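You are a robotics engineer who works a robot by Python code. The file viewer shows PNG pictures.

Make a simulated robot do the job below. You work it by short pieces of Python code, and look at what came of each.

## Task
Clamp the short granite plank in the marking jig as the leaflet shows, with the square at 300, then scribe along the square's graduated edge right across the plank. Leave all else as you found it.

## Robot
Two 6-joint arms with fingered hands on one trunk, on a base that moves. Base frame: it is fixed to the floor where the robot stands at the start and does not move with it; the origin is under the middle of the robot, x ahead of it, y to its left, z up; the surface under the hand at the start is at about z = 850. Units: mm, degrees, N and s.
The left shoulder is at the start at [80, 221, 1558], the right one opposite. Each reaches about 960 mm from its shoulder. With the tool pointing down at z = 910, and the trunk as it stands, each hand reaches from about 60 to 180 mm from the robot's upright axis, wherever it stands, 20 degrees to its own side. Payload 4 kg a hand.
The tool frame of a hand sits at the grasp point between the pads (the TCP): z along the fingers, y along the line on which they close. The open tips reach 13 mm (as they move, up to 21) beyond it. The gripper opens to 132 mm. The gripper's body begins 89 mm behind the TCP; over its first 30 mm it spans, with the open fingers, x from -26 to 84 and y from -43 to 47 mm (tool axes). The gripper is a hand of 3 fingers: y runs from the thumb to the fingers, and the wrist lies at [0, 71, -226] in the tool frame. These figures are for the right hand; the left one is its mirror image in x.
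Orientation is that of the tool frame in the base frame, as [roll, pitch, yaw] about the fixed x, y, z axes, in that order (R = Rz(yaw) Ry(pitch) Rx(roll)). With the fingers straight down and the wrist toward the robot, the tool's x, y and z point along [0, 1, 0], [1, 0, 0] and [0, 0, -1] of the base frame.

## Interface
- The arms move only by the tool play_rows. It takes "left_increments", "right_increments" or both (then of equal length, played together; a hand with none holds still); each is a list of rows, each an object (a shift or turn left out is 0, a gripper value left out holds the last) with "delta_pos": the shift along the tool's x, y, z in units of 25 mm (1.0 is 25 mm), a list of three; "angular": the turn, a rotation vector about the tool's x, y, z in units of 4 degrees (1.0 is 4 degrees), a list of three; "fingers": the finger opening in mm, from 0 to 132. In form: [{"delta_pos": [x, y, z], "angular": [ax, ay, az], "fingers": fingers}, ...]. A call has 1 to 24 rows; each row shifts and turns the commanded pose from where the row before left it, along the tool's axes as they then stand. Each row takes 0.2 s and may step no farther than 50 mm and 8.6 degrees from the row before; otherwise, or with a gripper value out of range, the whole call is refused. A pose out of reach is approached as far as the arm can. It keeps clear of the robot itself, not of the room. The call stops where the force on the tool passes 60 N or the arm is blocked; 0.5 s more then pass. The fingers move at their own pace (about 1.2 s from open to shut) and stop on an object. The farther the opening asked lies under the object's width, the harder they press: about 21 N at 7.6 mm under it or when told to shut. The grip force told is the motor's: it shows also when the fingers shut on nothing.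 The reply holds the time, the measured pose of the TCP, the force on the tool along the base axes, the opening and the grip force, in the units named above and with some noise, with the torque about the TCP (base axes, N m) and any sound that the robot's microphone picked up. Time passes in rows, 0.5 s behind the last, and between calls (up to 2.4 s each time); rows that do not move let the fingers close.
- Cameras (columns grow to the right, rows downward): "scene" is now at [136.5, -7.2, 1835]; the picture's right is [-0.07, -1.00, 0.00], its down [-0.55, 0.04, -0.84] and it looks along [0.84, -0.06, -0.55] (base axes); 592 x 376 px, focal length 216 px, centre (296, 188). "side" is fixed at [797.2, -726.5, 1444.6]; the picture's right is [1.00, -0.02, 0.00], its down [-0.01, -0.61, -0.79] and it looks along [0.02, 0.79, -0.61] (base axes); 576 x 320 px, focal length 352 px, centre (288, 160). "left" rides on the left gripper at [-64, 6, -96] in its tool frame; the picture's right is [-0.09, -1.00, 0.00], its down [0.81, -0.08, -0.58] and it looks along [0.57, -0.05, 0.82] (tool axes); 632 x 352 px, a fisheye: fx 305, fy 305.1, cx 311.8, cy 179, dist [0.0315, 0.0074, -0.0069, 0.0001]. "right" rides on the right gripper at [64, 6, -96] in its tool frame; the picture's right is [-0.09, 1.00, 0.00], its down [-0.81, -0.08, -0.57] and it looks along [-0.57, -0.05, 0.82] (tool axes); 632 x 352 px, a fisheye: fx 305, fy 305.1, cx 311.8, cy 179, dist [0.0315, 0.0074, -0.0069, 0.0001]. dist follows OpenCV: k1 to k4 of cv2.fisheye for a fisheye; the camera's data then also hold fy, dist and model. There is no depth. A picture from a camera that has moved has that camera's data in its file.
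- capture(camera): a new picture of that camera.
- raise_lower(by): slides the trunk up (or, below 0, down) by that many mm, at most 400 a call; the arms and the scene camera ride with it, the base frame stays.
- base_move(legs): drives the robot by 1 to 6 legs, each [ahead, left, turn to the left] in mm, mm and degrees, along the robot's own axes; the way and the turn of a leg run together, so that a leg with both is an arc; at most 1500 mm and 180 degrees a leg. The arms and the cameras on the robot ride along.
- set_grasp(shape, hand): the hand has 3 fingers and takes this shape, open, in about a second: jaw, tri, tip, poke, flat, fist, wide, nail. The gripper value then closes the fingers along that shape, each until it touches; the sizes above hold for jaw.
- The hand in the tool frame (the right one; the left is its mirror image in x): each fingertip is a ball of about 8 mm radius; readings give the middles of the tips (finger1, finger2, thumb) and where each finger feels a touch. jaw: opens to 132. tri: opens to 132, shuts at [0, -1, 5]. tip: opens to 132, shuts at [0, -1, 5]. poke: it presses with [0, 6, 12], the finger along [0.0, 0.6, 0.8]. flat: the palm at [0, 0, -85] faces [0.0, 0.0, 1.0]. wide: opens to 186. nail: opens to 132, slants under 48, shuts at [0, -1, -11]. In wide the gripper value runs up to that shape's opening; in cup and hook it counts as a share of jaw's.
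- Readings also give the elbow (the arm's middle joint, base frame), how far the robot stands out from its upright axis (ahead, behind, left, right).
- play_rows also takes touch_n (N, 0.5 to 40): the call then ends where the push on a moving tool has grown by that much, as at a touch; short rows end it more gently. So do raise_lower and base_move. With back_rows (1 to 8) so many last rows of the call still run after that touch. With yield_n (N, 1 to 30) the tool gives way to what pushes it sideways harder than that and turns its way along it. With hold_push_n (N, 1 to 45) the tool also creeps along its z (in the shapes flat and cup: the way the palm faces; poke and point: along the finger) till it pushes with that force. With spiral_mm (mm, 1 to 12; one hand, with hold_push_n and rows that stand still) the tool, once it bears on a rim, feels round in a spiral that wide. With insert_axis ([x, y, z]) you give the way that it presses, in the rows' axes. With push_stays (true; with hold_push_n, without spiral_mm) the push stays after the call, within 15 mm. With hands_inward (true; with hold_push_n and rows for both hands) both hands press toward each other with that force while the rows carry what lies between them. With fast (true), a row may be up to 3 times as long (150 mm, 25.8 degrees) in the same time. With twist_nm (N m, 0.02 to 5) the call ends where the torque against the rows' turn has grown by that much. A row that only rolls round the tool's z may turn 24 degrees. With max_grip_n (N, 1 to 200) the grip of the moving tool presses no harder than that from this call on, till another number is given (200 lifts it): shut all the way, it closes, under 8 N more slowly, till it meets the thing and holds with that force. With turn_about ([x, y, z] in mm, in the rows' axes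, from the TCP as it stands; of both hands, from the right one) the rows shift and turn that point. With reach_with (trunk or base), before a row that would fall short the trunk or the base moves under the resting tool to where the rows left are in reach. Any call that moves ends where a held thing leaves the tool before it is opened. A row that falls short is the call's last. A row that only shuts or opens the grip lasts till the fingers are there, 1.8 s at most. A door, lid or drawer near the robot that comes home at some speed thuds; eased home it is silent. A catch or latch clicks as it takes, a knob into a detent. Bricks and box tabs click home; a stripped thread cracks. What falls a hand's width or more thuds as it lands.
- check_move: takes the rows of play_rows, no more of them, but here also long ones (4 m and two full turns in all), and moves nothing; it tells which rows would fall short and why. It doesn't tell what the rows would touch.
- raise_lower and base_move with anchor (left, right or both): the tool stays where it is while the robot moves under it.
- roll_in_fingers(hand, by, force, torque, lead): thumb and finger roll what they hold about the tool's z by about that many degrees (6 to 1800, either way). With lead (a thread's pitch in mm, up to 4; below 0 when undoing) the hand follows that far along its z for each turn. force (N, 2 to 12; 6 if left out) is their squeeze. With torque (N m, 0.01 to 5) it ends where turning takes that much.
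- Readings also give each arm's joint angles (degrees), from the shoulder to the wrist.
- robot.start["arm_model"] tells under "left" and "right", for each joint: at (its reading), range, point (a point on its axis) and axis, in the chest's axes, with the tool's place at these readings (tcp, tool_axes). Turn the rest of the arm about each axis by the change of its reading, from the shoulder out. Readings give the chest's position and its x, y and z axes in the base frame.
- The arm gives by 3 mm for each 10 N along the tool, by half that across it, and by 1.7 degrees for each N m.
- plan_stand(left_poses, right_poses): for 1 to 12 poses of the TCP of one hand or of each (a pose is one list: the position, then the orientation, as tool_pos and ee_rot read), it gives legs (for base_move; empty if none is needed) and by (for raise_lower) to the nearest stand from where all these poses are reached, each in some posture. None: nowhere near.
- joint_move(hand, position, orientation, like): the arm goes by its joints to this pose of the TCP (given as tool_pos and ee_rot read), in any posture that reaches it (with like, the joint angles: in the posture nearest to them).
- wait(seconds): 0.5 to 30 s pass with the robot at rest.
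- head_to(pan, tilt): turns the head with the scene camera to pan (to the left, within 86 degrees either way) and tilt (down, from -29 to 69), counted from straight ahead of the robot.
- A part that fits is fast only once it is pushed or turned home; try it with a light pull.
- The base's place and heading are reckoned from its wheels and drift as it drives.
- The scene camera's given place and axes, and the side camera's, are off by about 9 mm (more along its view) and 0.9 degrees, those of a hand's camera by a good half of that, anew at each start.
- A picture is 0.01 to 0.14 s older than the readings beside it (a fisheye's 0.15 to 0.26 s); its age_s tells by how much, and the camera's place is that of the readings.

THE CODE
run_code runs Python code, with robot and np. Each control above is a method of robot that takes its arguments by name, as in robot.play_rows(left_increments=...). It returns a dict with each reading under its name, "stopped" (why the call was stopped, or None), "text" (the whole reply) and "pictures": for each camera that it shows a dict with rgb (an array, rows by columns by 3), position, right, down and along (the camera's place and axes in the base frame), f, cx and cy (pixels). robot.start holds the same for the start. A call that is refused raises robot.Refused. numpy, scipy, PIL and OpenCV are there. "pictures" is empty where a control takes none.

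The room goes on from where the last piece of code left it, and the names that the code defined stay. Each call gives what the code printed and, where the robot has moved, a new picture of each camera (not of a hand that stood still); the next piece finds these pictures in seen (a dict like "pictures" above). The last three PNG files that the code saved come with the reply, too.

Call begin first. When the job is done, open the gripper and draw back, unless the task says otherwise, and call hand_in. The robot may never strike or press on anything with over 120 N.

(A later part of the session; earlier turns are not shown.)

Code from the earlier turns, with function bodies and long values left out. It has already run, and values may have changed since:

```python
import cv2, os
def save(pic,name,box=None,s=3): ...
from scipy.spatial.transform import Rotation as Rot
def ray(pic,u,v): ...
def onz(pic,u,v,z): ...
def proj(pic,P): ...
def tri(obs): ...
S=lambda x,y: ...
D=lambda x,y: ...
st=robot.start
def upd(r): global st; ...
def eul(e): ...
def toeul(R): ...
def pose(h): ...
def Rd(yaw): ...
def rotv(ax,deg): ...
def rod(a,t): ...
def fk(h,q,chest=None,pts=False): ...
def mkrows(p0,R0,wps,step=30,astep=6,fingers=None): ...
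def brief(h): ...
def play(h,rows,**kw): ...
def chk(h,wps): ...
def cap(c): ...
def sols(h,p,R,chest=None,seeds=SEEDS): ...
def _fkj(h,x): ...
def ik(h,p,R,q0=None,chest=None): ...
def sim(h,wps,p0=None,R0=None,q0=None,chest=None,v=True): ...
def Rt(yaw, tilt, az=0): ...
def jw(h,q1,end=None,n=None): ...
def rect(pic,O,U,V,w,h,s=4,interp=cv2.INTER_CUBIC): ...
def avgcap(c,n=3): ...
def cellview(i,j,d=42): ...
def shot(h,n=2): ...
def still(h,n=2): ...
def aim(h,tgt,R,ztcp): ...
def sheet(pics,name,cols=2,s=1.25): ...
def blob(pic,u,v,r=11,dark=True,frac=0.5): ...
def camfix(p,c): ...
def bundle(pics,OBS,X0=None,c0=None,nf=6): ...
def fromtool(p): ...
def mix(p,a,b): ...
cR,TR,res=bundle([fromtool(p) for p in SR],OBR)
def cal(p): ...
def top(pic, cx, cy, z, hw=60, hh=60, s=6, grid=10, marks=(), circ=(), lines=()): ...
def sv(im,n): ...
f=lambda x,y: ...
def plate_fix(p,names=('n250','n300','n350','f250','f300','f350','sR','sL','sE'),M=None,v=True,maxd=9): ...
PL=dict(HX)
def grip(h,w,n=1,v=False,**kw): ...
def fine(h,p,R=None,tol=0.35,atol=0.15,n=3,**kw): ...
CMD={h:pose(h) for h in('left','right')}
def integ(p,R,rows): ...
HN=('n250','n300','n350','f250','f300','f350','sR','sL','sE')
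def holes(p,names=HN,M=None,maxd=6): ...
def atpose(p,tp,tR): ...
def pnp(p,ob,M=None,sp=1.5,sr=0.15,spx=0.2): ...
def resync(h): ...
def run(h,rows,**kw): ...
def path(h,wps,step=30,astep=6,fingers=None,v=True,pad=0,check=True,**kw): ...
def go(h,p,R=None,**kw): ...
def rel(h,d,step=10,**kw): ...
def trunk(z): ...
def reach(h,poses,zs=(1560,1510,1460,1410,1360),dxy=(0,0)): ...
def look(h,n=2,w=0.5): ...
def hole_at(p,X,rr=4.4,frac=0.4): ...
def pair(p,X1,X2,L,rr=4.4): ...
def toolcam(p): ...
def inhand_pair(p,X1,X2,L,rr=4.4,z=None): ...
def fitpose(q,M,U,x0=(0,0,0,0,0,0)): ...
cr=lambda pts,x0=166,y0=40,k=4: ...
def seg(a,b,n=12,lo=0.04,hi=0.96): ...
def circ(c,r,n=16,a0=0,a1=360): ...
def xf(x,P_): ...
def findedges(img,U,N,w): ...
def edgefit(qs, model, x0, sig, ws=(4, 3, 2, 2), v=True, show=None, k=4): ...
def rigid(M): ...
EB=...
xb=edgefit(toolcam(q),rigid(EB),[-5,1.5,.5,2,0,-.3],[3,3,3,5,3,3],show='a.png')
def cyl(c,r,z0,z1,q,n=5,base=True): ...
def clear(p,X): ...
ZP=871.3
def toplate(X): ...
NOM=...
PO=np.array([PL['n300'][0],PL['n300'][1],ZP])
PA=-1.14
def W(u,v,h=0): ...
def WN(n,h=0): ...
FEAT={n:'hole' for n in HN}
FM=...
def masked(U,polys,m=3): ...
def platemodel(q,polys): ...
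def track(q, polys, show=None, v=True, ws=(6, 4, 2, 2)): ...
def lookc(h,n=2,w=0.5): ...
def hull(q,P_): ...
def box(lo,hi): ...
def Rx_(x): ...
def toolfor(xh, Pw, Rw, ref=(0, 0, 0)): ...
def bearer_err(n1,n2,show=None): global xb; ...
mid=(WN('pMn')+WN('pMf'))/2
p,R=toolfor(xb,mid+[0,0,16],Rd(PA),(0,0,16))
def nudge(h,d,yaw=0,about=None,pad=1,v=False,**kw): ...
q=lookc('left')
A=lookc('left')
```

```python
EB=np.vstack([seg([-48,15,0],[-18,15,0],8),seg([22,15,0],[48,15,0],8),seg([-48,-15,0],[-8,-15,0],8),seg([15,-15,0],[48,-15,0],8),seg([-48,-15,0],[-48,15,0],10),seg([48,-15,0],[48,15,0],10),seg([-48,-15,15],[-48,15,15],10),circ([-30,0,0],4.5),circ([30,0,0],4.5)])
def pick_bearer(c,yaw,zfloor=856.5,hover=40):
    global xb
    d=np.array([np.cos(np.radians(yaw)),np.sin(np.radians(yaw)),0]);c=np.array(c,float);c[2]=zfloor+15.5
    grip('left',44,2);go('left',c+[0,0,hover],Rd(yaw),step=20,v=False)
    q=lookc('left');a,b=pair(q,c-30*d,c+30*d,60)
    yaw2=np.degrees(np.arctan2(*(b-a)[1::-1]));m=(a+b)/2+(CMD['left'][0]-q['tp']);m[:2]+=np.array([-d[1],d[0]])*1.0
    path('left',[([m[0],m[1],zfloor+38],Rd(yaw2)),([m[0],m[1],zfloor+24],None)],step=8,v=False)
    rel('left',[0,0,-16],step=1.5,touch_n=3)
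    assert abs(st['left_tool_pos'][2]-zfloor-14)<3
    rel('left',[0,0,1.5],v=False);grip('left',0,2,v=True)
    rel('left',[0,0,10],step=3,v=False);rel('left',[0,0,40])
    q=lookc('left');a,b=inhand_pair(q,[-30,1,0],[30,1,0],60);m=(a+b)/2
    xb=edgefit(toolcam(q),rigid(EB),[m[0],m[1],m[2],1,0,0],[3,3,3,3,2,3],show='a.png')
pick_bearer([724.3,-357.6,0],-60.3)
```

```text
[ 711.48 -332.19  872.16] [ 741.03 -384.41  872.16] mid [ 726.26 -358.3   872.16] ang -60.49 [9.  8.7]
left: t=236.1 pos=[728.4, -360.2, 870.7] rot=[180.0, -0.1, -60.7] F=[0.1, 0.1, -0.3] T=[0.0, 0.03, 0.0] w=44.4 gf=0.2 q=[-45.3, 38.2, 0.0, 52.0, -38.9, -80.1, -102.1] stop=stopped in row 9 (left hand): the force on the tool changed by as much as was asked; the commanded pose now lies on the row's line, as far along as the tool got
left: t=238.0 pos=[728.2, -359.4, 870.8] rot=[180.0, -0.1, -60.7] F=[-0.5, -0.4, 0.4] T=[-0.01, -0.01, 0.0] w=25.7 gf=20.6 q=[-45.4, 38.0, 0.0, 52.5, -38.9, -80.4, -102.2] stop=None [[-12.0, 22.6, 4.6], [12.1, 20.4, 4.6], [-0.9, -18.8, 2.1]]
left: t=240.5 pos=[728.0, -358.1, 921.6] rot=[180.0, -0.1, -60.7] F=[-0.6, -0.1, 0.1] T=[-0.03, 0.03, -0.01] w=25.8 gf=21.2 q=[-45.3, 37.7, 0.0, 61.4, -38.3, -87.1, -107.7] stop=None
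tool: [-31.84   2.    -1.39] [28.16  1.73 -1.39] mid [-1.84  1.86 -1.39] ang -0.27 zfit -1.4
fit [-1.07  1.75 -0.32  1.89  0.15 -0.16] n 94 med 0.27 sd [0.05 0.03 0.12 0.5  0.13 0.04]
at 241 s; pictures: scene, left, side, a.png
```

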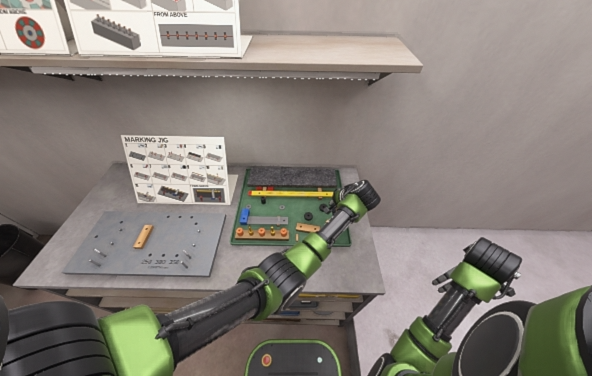

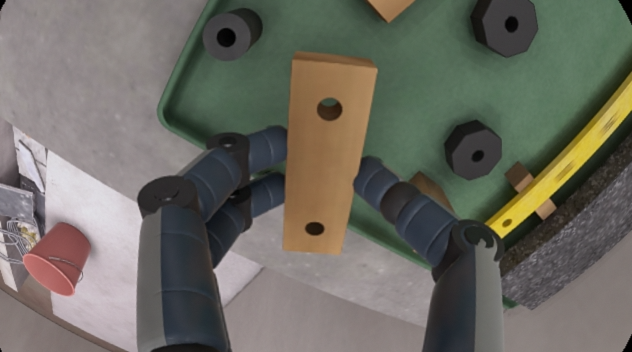

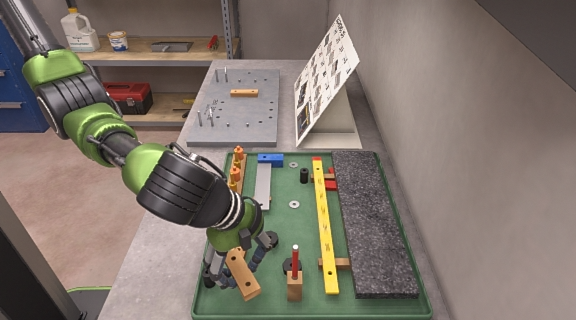

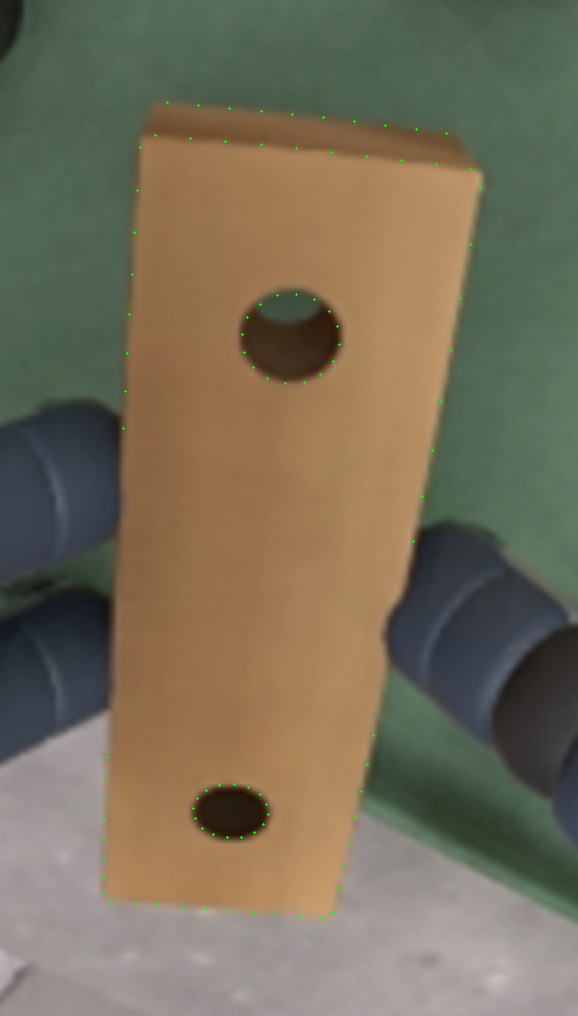

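```python
for n in('pMn','pMf'):FEAT.pop(n,None)
def bearer_err(n1,n2,show=None):
    global xb
    q=lookc('left');xb=edgefit(toolcam(q),rigid(EB),xb,[3,3,3,1,2,3],v=False)
    q2=track(q,FM+[hull(toolcam(q),xf(xb,box([-48,-15,0],[48,15,16])))],show=show)
    H=q2['tp']+xf(xb,np.array([[-30,0,15],[30,0,15.]]))@q2['tR'].T
    e=H-np.array([WN(n1),WN(n2)]);print('xb',xb,'err',e[0],e[1]);return e,q2
def hover_bearer(n1,n2):
    mid=(WN(n1)+WN(n2))/2
    p,R=toolfor(xb,mid+[0,0,17],Rd(PA),(0,0,15))
    go('left',p+[0,0,25],R,v=False);go('left',p,R,step=8)
    for i in range(4):
        e,q2=bearer_err(n1,n2,'a.png');m=e.mean(0);dy=np.degrees((e[1,1]-e[0,1])/60)
        if np.abs(e[:,:2]).max()<0.5:break
        nudge('left',[-m[0]*.75,-m[1]*.75,0],-dy*.8)
path('left',[([690,-320,975],Rd(-60)),([660,0,1000],Rd(-35)),([690,300,990],Rd(-5)),([680,510,960],Rd(-1))])
hover_bearer('pLn','pLf')
```

```text
left: t=250.2 pos=[680.9, 509.1, 959.7] rot=[-179.6, -0.1, -1.0] F=[-0.1, 0.1, -1.3] T=[-0.01, -0.02, -0.02] w=25.8 gf=20.7 q=[42.3, 36.8, 0.0, 69.4, -28.6, -77.4, -134.2] stop=None
left: t=252.4 pos=[671.6, 515.5, 903.2] rot=[178.1, 0.0, -1.3] F=[-0.1, 0.2, 0.8] T=[-0.02, 0.0, 0.05] w=25.8 gf=20.7 q=[43.8, 36.2, 0.0, 61.5, -27.4, -70.6, -132.3] stop=None
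track ['n250', 'f250', 'f300', 'sE'] d [0.39 0.56 0.47] [-0.03  0.01 -0.09]
xb [-0.82  0.77 -0.36  0.05  0.48 -0.36] err [ 0.89  1.65 17.48] [ 0.79  1.68 17.88]
track ['n250', 'f250', 'f300', 'sE'] d [-0.27  0.98  0.06] [-0.02  0.   -0.08]
xb [-0.84  0.88 -0.41 -0.06  0.62 -0.27] err [-0.12  0.35 18.09] [-0.22  0.3  18.65]
at 254 s; pictures: scene, left, side, a.png
```

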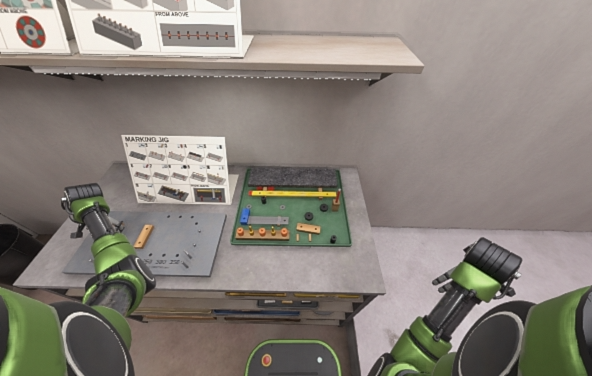

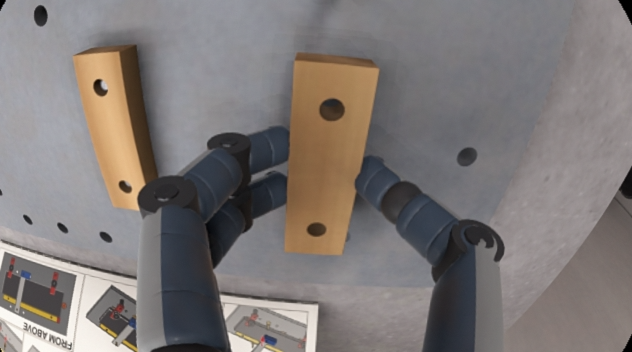

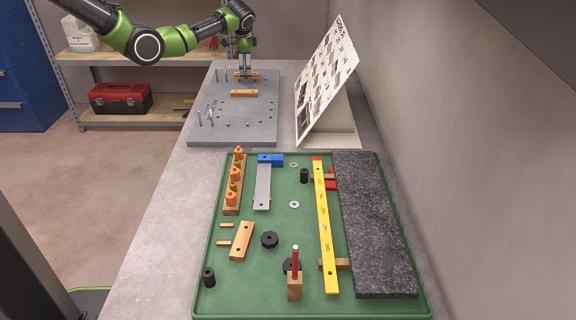

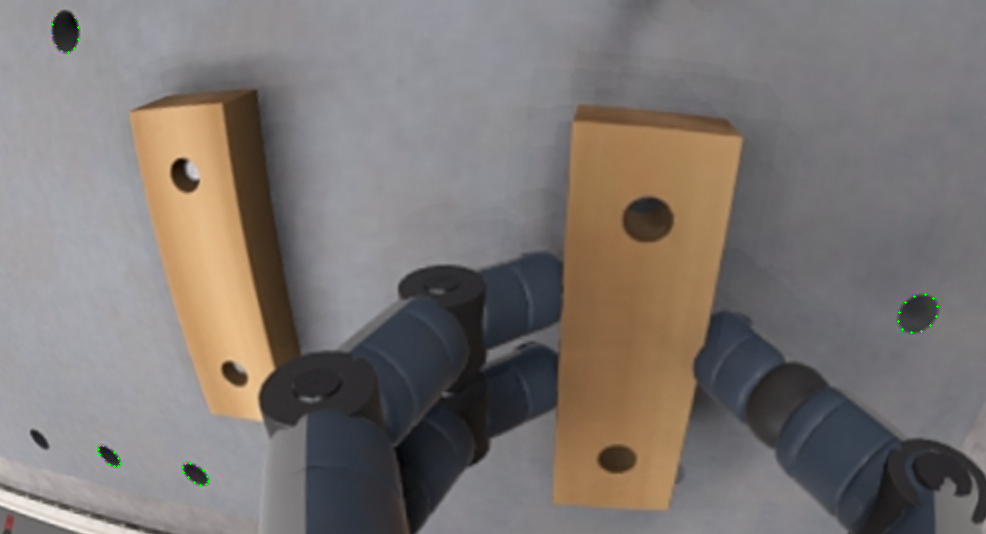

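```python
r=rel('left',[0,0,-23],step=1.2,touch_n=4)
e,q2=bearer_err('pLn','pLf','a.png');print(st['left_mean force'])
```

```text
left: t=258.5 pos=[671.8, 512.2, 887.6] rot=[178.2, 0.0, -1.3] F=[-0.2, -0.1, 1.2] T=[0.02, -0.01, 0.02] w=26.1 gf=20.8 q=[43.7, 35.8, 0.0, 59.3, -28.0, -68.4, -130.9] stop=stopped in row 20 (left hand): the force on the tool changed by as much as was asked; the commanded pose now lies on the row's line, as far along as the tool got
track ['n250', 'f250', 'f300', 'f350', 'sL', 'sE'] d [-0.2   0.93 -0.81] [ 0.06 -0.07 -0.04]
xb [-0.79  0.89 -0.54  0.29 -0.   -0.18] err [-0.09 -0.29  1.07] [-0.19 -0.43  1.06]
[-0.12, -0.04, 1.04]
at 259 s; pictures: scene, left, side, a.png
```

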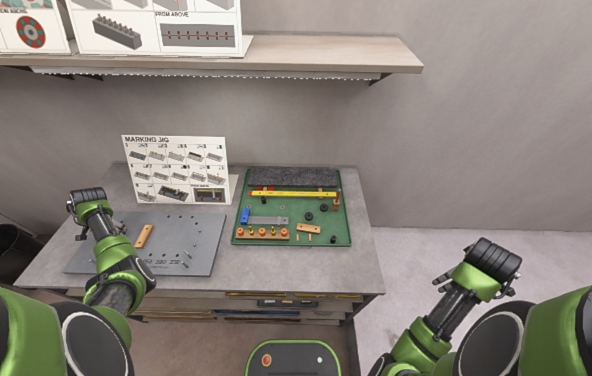

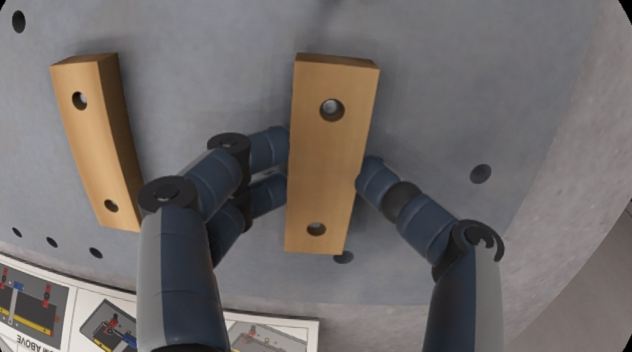

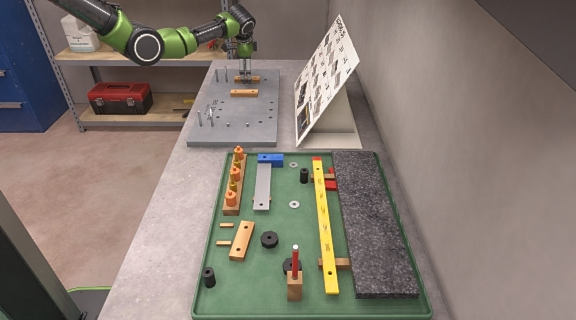

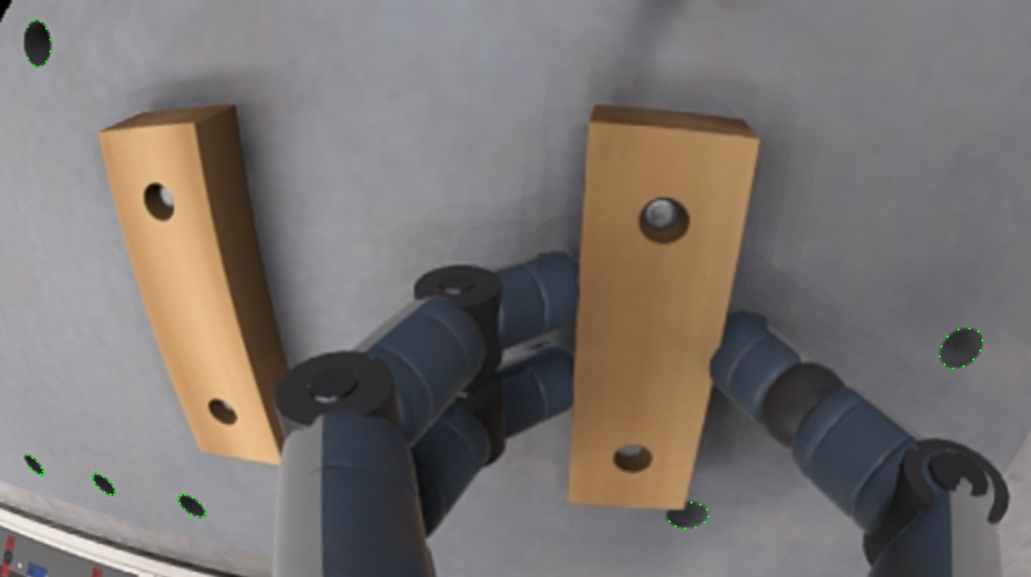

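```python
rel('left',[0,0,-3],step=.7,touch_n=5)
grip('left',46,2);rel('left',[0,0,45],v=False);q=lookc('left');save(q,'b.png',(166,0,466,260),2.5)
for n in('pLn','pLf'):FEAT.pop(n,None)
path('left',[([680,480,985],Rd(-3)),([680,300,985],Rd(-8)),([680,0,975],Rd(-25))],v=False);trunk(1450)
grip('left',112,2)
path('left',[([700,-200,985],Rd(-30)),([714,-242,925],Rd(-10.3))])
q=lookc('left');a,b=pair(q,[709.5,-271.5,872],[720.2,-212.5,872],60)
save(q,'a.png',None,2)
```

```text
left: t=260.2 pos=[671.8, 512.1, 887.4] rot=[178.4, 0.1, -1.4] F=[-1.4, 0.4, 5.8] T=[0.08, 0.01, -0.01] w=26.1 gf=20.7 q=[43.6, 35.8, 0.0, 59.2, -28.1, -68.1, -130.8] stop=None
trunk [161.8, -184.9, 1449.3] None
left: t=275.2 pos=[713.2, -242.4, 926.4] rot=[-179.7, -0.2, -10.2] F=[0.3, -0.7, 0.2] T=[0.0, -0.03, 0.01] w=113.2 gf=0.0 q=[-37.2, 32.2, 0.0, 64.3, -38.6, -112.0, -72.9] stop=None
[ 709.24 -273.59  870.81] [ 719.99 -214.56  870.81] mid [ 714.61 -244.08  870.81] ang 79.68 [8.8 8.8]
at 276 s; pictures: scene, right, left, side, b.png, a.png
```

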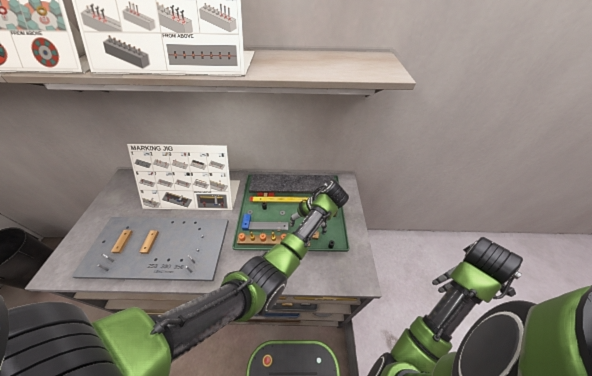

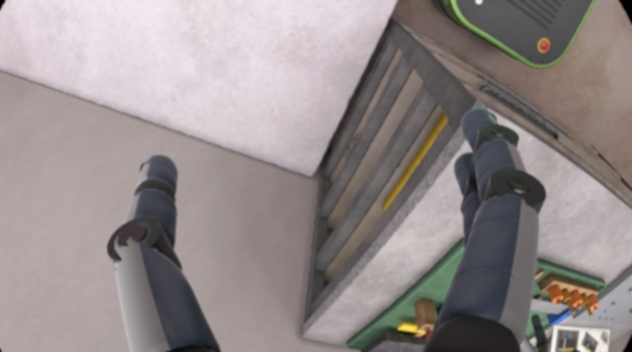

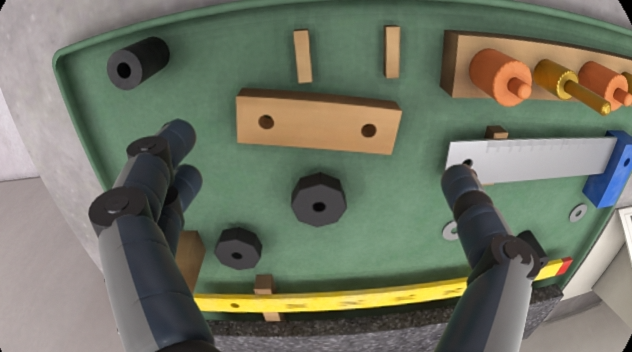

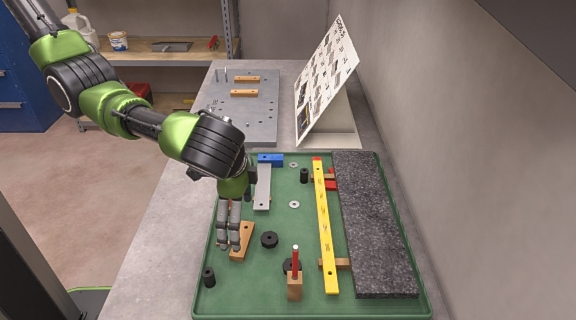

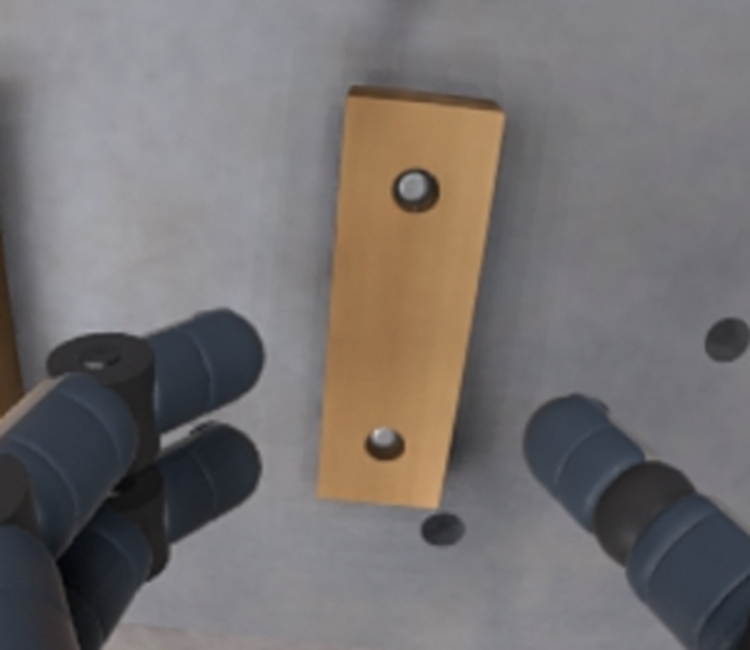

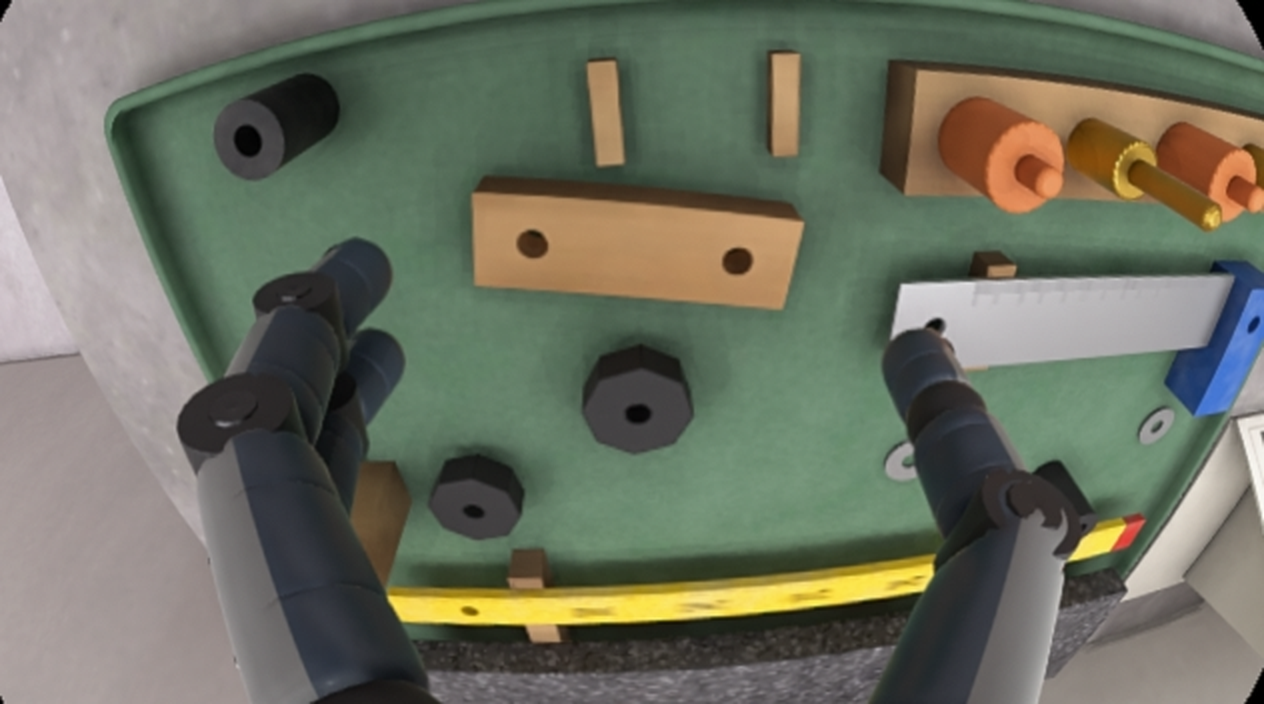

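```python
go('left',[715.2,-243.6,888],Rd(-10.3),step=10)
q=lookc('left');a,b=inhand_pair(q,[0,30,16],[0,-30,16],60);m=(a+b)/2
nudge('left',CMD['left'][1]@np.array([m[0],m[1],0])*.8)
rel('left',[0,0,-22],step=1.5,touch_n=3)
assert abs(st['left_tool_pos'][2]-870.5)<3
rel('left',[0,0,1.5]);q=lookc('left');a,b=inhand_pair(q,[0,30,0],[0,-30,0],60)
grip('left',80,2,v=True,max_grip_n=12)
rel('left',[0,0,10],step=3,v=False);rel('left',[0,0,25])
q=lookc('left');a,b=inhand_pair(q,[0,30,0],[0,-30,0],60);save(q,'a.png',None,2)
```

```text
left: t=276.9 pos=[714.8, -243.3, 887.0] rot=[179.9, 0.0, -10.3] F=[-0.1, 0.7, 0.4] T=[-0.02, 0.05, 0.01] w=113.2 gf=0.0 q=[-37.2, 33.1, 0.0, 56.4, -36.7, -106.3, -68.4] stop=None
tool: [-0.55 28.67 16.  ] [ -0.31 -31.33  16.  ] mid [-0.43 -1.33 16.  ] ang -89.77 zfit 16.0
left: t=281.7 pos=[714.6, -242.5, 869.5] rot=[179.9, -0.1, -10.4] F=[0.0, 0.8, -0.3] T=[0.0, -0.01, 0.02] w=113.2 gf=0.1 q=[-37.1, 33.4, 0.0, 52.8, -36.1, -103.5, -66.4] stop=stopped in row 15 (left hand): the force on the tool changed by as much as was asked; the commanded pose now lies on the row's line, as far along as the tool got
left: t=282.2 pos=[715.1, -242.9, 871.0] rot=[179.9, -0.1, -10.4] F=[-0.1, 0.1, -0.4] T=[0.01, -0.01, 0.02] w=113.2 gf=0.0 q=[-37.1, 33.3, 0.0, 53.1, -36.2, -103.7, -66.5] stop=None
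tool: [ 0.26 30.23 -1.47] [  0.53 -29.76  -1.47] mid [ 0.39  0.23 -1.47] ang -89.75 zfit -1.5
left: t=284.0 pos=[715.0, -242.8, 870.9] rot=[179.9, -0.1, -10.4] F=[0.1, -0.5, 0.8] T=[-0.02, 0.0, 0.02] w=91.0 gf=11.7 q=[-37.1, 33.3, 0.0, 53.1, -36.2, -103.7, -66.5] stop=None [[-11.9, 53.1, 5.2], [12.3, 52.2, 5.1], [0.4, -53.9, 3.7]]
left: t=286.2 pos=[714.8, -241.6, 906.0] rot=[179.9, -0.2, -10.3] F=[-0.9, 1.0, 0.2] T=[-0.01, 0.01, 0.02] w=90.2 gf=12.1 q=[-37.0, 32.4, 0.0, 60.6, -37.4, -108.8, -70.7] stop=None
tool: [ 0.33 30.22 -1.78] [  0.61 -29.78  -1.78] mid [ 0.47  0.22 -1.78] ang -89.73 zfit -1.8
at 287 s; pictures: scene, left, side, a.png
```

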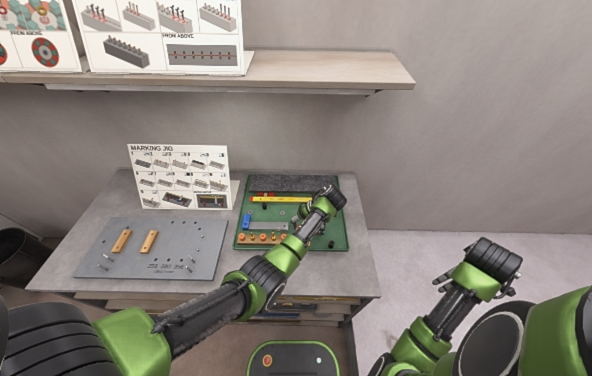

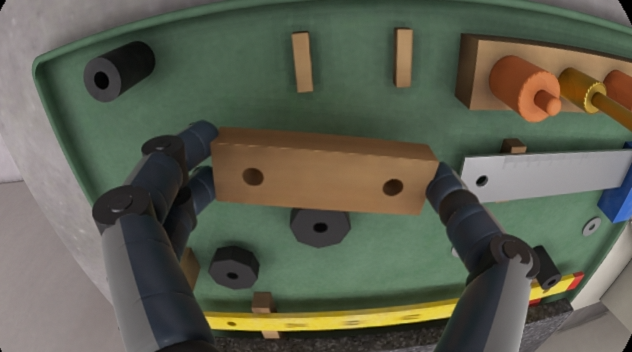

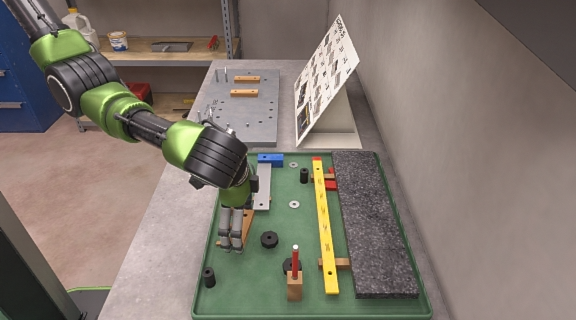

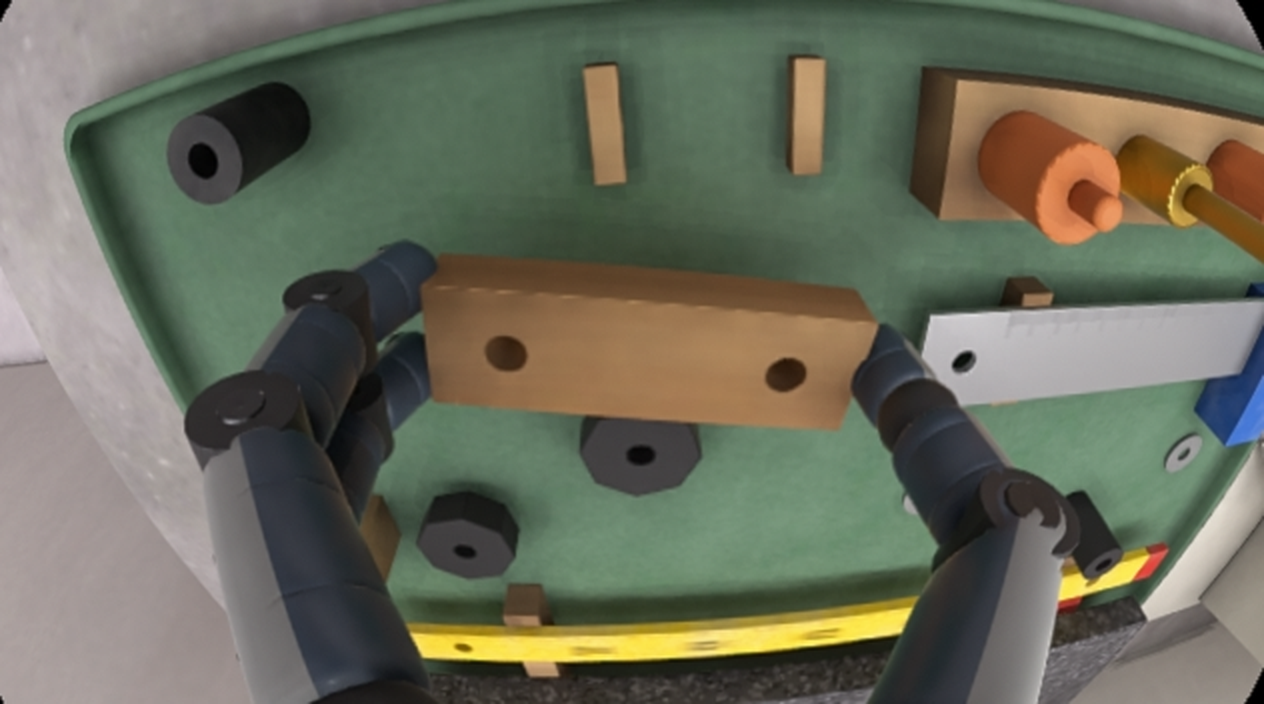

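```python
reach('left',[([685,305,886],Rd(-45)),([685,305,886],Rd(45)),([685,305,930],Rd(45))],zs=(1450,1500))
path('left',[([712,-242,935],Rd(-18)),([690,-200,985],Rd(-35)),([680,0,990],Rd(-45)),([685,305,980],Rd(-45)),([685,305,900],Rd(-47))])
rel('left',[0,0,-20],step=1.5,touch_n=3)
grip('left',112,2,max_grip_n=200);rel('left',[0,0,70])
q=lookc('left');d=np.array([np.cos(np.radians(43)),np.sin(np.radians(43)),0]);c=np.array([685,305,886.5]);a,b=pair(q,c-30*d,c+30*d,60)
```

```text
1450  [89 -61 -162] [67 -106 -76] [74 -111 -80]
1500  [80 -53 -160] [57 -99 -70] [66 -105 -75]
left: t=293.0 pos=[684.5, 306.5, 900.3] rot=[-179.9, -0.1, -46.8] F=[0.3, -0.4, -0.4] T=[-0.03, 0.01, 0.02] w=90.1 gf=12.1 q=[29.3, 10.9, 0.0, 91.9, -9.7, -63.8, -165.0] stop=None
left: t=296.1 pos=[684.5, 306.8, 886.3] rot=[-179.9, 0.0, -46.8] F=[-0.5, 0.1, 0.0] T=[-0.04, 0.01, -0.04] w=90.0 gf=12.1 q=[29.3, 10.8, 0.0, 89.6, -9.9, -61.5, -164.6] stop=stopped in row 13 (left hand): the force on the tool changed by as much as was asked; the commanded pose now lies on the row's line, as far along as the tool got
left: t=299.4 pos=[685.2, 308.1, 955.9] rot=[-179.8, -0.1, -46.8] F=[0.0, 0.5, 0.2] T=[0.0, -0.02, 0.0] w=111.1 gf=0.1 q=[29.4, 12.6, 0.0, 99.0, -9.1, -72.5, -166.7] stop=None
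[663.33 284.64 887.79] [707.23 325.55 887.79] mid [685.28 305.1  887.79] ang 42.98 [8.7 8.8]
at 300 s; pictures: scene, left, side
```

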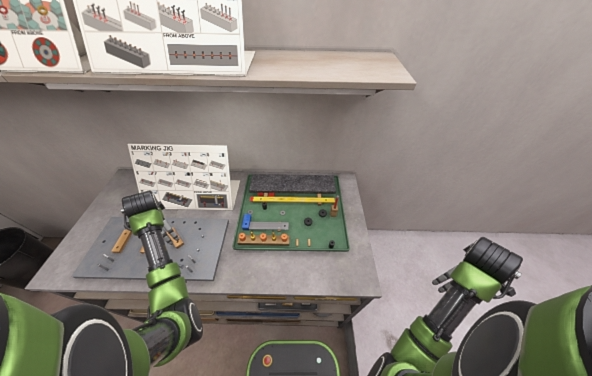

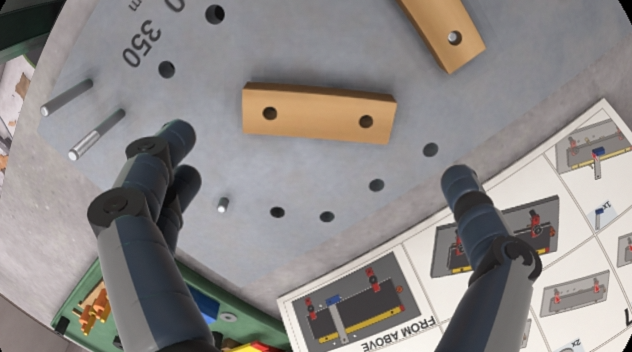

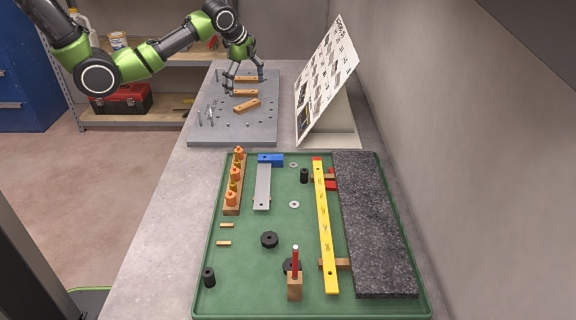

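```python
grip('left',44,2);go('left',[685,305,935],Rd(0),v=False)
pick_bearer([685.3,305.1,0],43,zfloor=871.5)
go('left',[675,230,935],Rd(0),v=False)
hover_bearer('pRn','pRf')
```

```text
[664.29 283.22 888.2 ] [708.06 324.26 888.2 ] mid [686.17 303.74 888.2 ] ang 43.15 [9.  8.8]
left: t=311.1 pos=[685.0, 304.6, 886.5] rot=[-179.8, 0.0, 42.8] F=[-1.0, -0.5, 0.1] T=[-0.02, 0.0, 0.0] w=43.4 gf=0.1 q=[23.5, 25.1, 0.0, 69.2, -39.2, -105.5, -77.8] stop=stopped in row 8 (left hand): the force on the tool changed by as much as was asked; the commanded pose now lies on the row's line, as far along as the tool got
left: t=313.1 pos=[684.0, 304.6, 888.2] rot=[-179.8, 0.0, 42.8] F=[-0.4, 0.1, 0.4] T=[-0.06, -0.02, 0.0] w=26.9 gf=21.4 q=[23.5, 25.1, 0.0, 69.4, -39.2, -105.6, -77.9] stop=None [[-11.6, 21.3, 4.9], [12.4, 22.7, 4.6], [-0.3, -18.9, 2.9]]
left: t=315.5 pos=[685.0, 305.1, 937.7] rot=[-179.8, 0.0, 42.8] F=[0.8, 0.1, -0.3] T=[0.0, 0.05, 0.06] w=26.9 gf=21.0 q=[23.5, 25.4, 0.0, 77.1, -41.0, -111.8, -83.5] stop=None
tool: [-28.68   2.25  -0.91] [31.32  2.07 -0.91] mid [ 1.32  2.16 -0.91] ang -0.17 zfit -0.9
fit [ 1.97  2.09 -0.18  2.62  0.01 -0.22] n 94 med 0.22 sd [0.05 0.03 0.12 0.51 0.12 0.04]
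left: t=320.2 pos=[662.2, 199.4, 904.5] rot=[177.2, 0.0, -1.5] F=[-0.4, 0.3, -0.1] T=[0.01, 0.01, 0.01] w=26.5 gf=20.9 q=[13.6, 8.2, 0.0, 96.4, -35.7, -92.6, -110.7] stop=None
track ['n250', 'n300', 'n350', 'f350'] d [-0.79  0.49 -1.05] [-0.12 -0.09 -0.17]
xb [ 2.03  1.79 -0.04  1.78  0.06 -0.15] err [-0.77  0.96 16.42] [-0.98  0.64 16.58]
track ['n250', 'n300', 'n350', 'f350'] d [-0.69  0.86 -1.22] [-0.13 -0.09 -0.3 ]
xb [ 2.02  1.79 -0.07  1.68  0.03 -0.16] err [ 0.14  0.81 15.75] [-0.07  0.49 15.87]
track ['n250', 'n300', 'n350', 'f350'] d [-0.38  0.59 -0.76] [-0.17 -0.09 -0.17]
xb [ 1.94  1.   -0.14  0.38  0.82 -0.29] err [ 0.27 -0.09 15.73] [ 0.07  0.3  16.61]
at 323 s; pictures: scene, left, side, a.png
```

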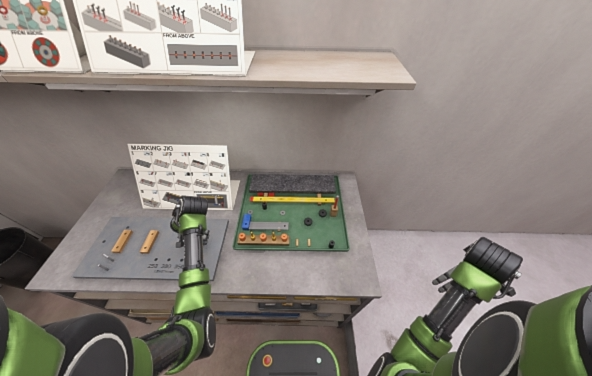

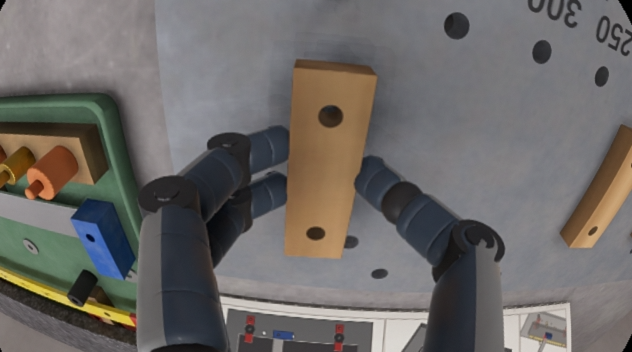

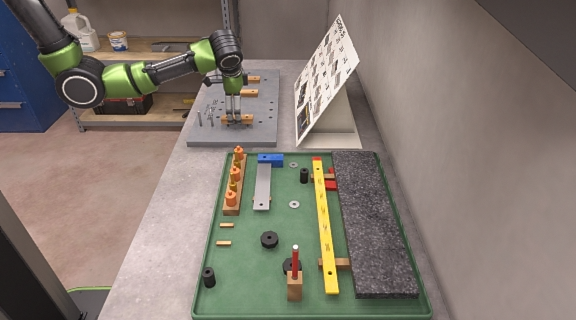

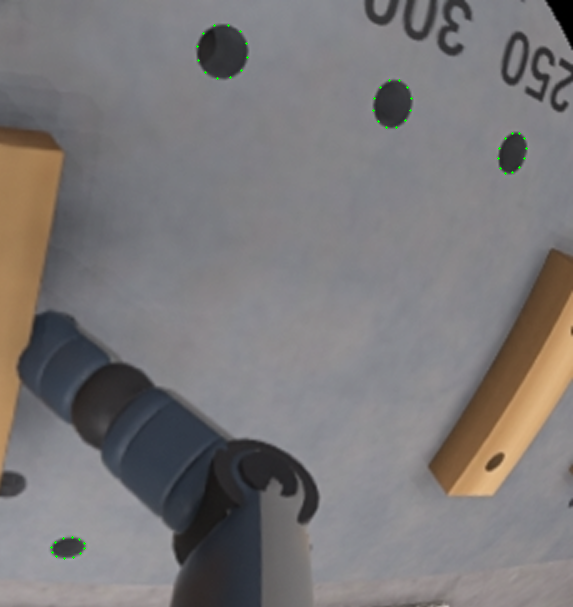

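```python
def level(h,xh,Rw,ref):
    p,R=CMD[h];c=p+R@xf(xh,np.array(ref,float));p1,R1=toolfor(xh,c,Rw,ref);path(h,[(p1,R1)],astep=2,pad=1,v=False)
level('left',xb,Rd(PA),(0,0,15))
for i in range(4):
    e,q2=bearer_err('pRn','pRf');m=e.mean(0);dy=np.degrees((e[1,1]-e[0,1])/60)
    if np.abs(e[:,:2]).max()<0.5:break
    nudge('left',[-m[0]*.75,-m[1]*.75,0],-dy*.8)
r=rel('left',[0,0,-22],step=1.2,touch_n=4)
e,q2=bearer_err('pRn','pRf','a.png');print(st['left_mean force'])
```

```text
track ['n250', 'n300', 'n350', 'f350'] d [-0.39  0.28 -0.48] [-0.02  0.03 -0.16]
xb [ 1.97  0.97 -0.07  0.25  0.9  -0.29] err [ 0.45  0.46 16.76] [ 0.25  0.31 16.67]
left: t=328.1 pos=[661.8, 196.0, 886.8] rot=[179.7, 1.1, -1.4] F=[0.6, -0.3, 0.3] T=[0.03, 0.0, 0.03] w=26.5 gf=21.0 q=[11.9, 8.1, 0.0, 93.3, -38.7, -91.0, -108.1] stop=stopped in row 17 (left hand): the force on the tool changed by as much as was asked; the commanded pose now lies on the row's line, as far along as the tool got
track ['n250', 'n300', 'n350', 'f350', 'sR'] d [-0.17  0.61 -0.2 ] [-0.26  0.12 -0.1 ]
xb [ 2.08  0.82 -0.15  0.01  1.07 -0.31] err [ 0.07 -0.47  0.35] [-0.13 -0.54  0.39]
[1.79, 0.96, 0.45]
at 329 s; pictures: scene, left, side, a.png
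```

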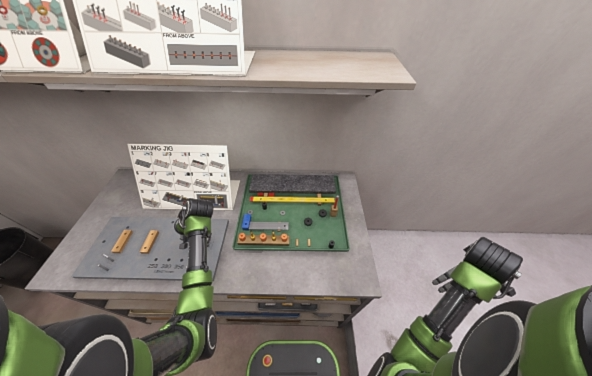

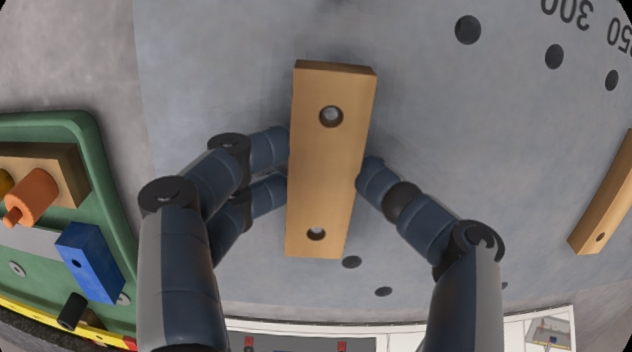

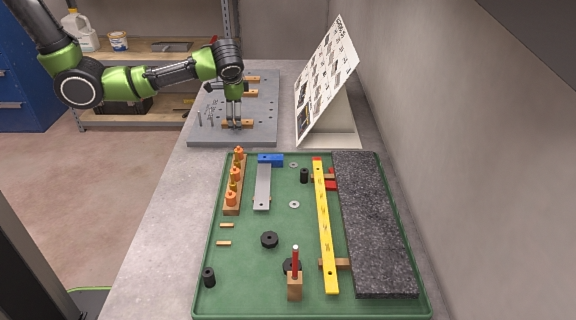

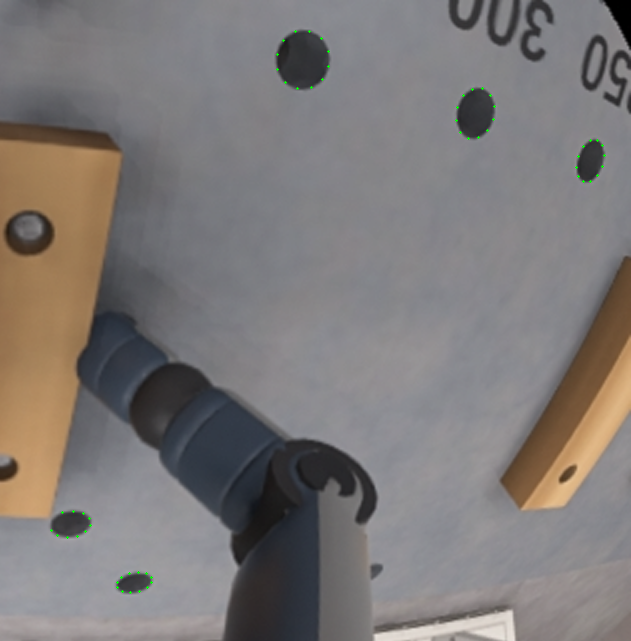

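```python
rel('left',[0,0,-3],step=.7,touch_n=5)
grip('left',46,2);rel('left',[0,0,45],v=False)
for n in('pRn','pRf'):FEAT.pop(n,None)
go('left',[660,150,985],Rd(-5),v=False);grip('left',132)
RK=[]
for p,R in [([640,-20,985],Rd(-10)),([660,20,975],Rd(-65)),([670,-80,975],Rd(-75))]:
    go('left',p,R,v=False);RK.append(lookc('left'))
sheet(RK,'a.png',2,1.25)
```

```text
left: t=330.3 pos=[661.8, 196.0, 886.6] rot=[179.8, 1.1, -1.4] F=[0.7, 1.3, 2.3] T=[0.0, 0.01, 0.04] w=26.5 gf=21.0 q=[11.9, 8.2, 0.0, 93.2, -38.7, -90.9, -108.1] stop=stopped in row 5 (left hand): the force on the tool changed by as much as was asked; the commanded pose now lies on the row's line, as far along as the tool got
[640. -20. 985.] err 8.8 [ -18.2     7.69    0.    110.6   -45.22 -115.   -103.63]
Traceback (most recent call last):
  File "code53", line 8, in <module>
    go('left',p,R,v=False);RK.append(lookc('left'))
    ~~^^^^^^^^^^^^^^^^^^^^
  File "code33", line 30, in go
    def go(h,p,R=None,**kw): return path(h,[(p,R)],**kw)
                                    ~~~~^^^^^^^^^^^^^^^^
  File "code33", line 21, in path
    if e>4: sim(h,wps);raise Exception('not in reach')
                       ^^^^^^^^^^^^^^^^^^^^^^^^^^^^^^^
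Exception: not in reach
at 336 s; pictures: scene, left, side
```

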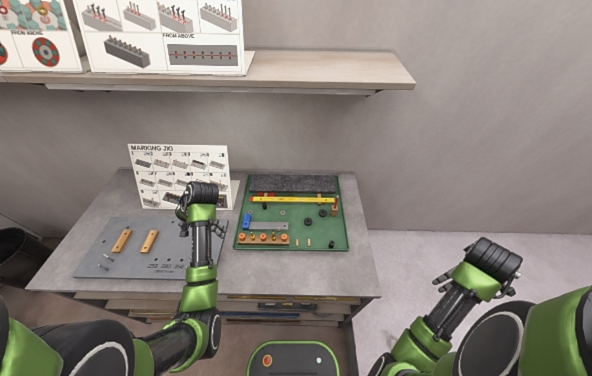

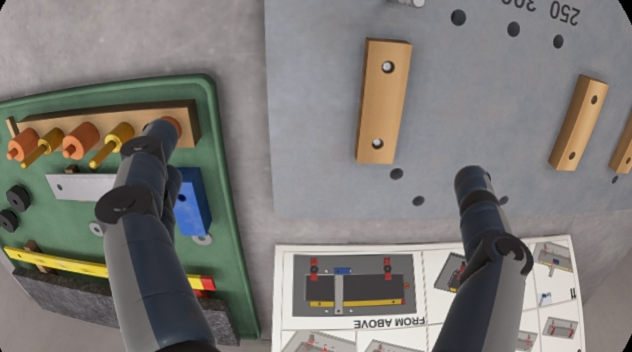

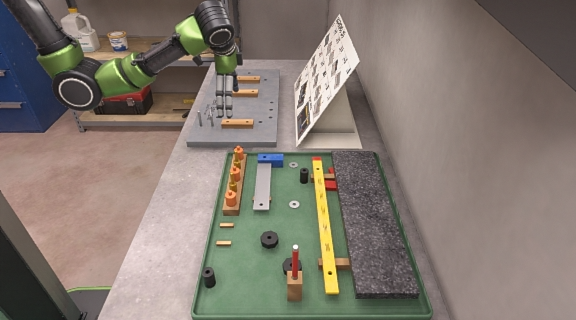

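```python
RK=[]
for p,R in [([650,-20,980],Rd(-20)),([660,20,975],Rd(-65)),([670,-80,975],Rd(-80))]:
    go('left',p,R,v=False);RK.append(lookc('left'))
sheet(RK,'a.png',2,1.25)
```

```text
at 344 s; pictures: scene, left, side, a.png
```

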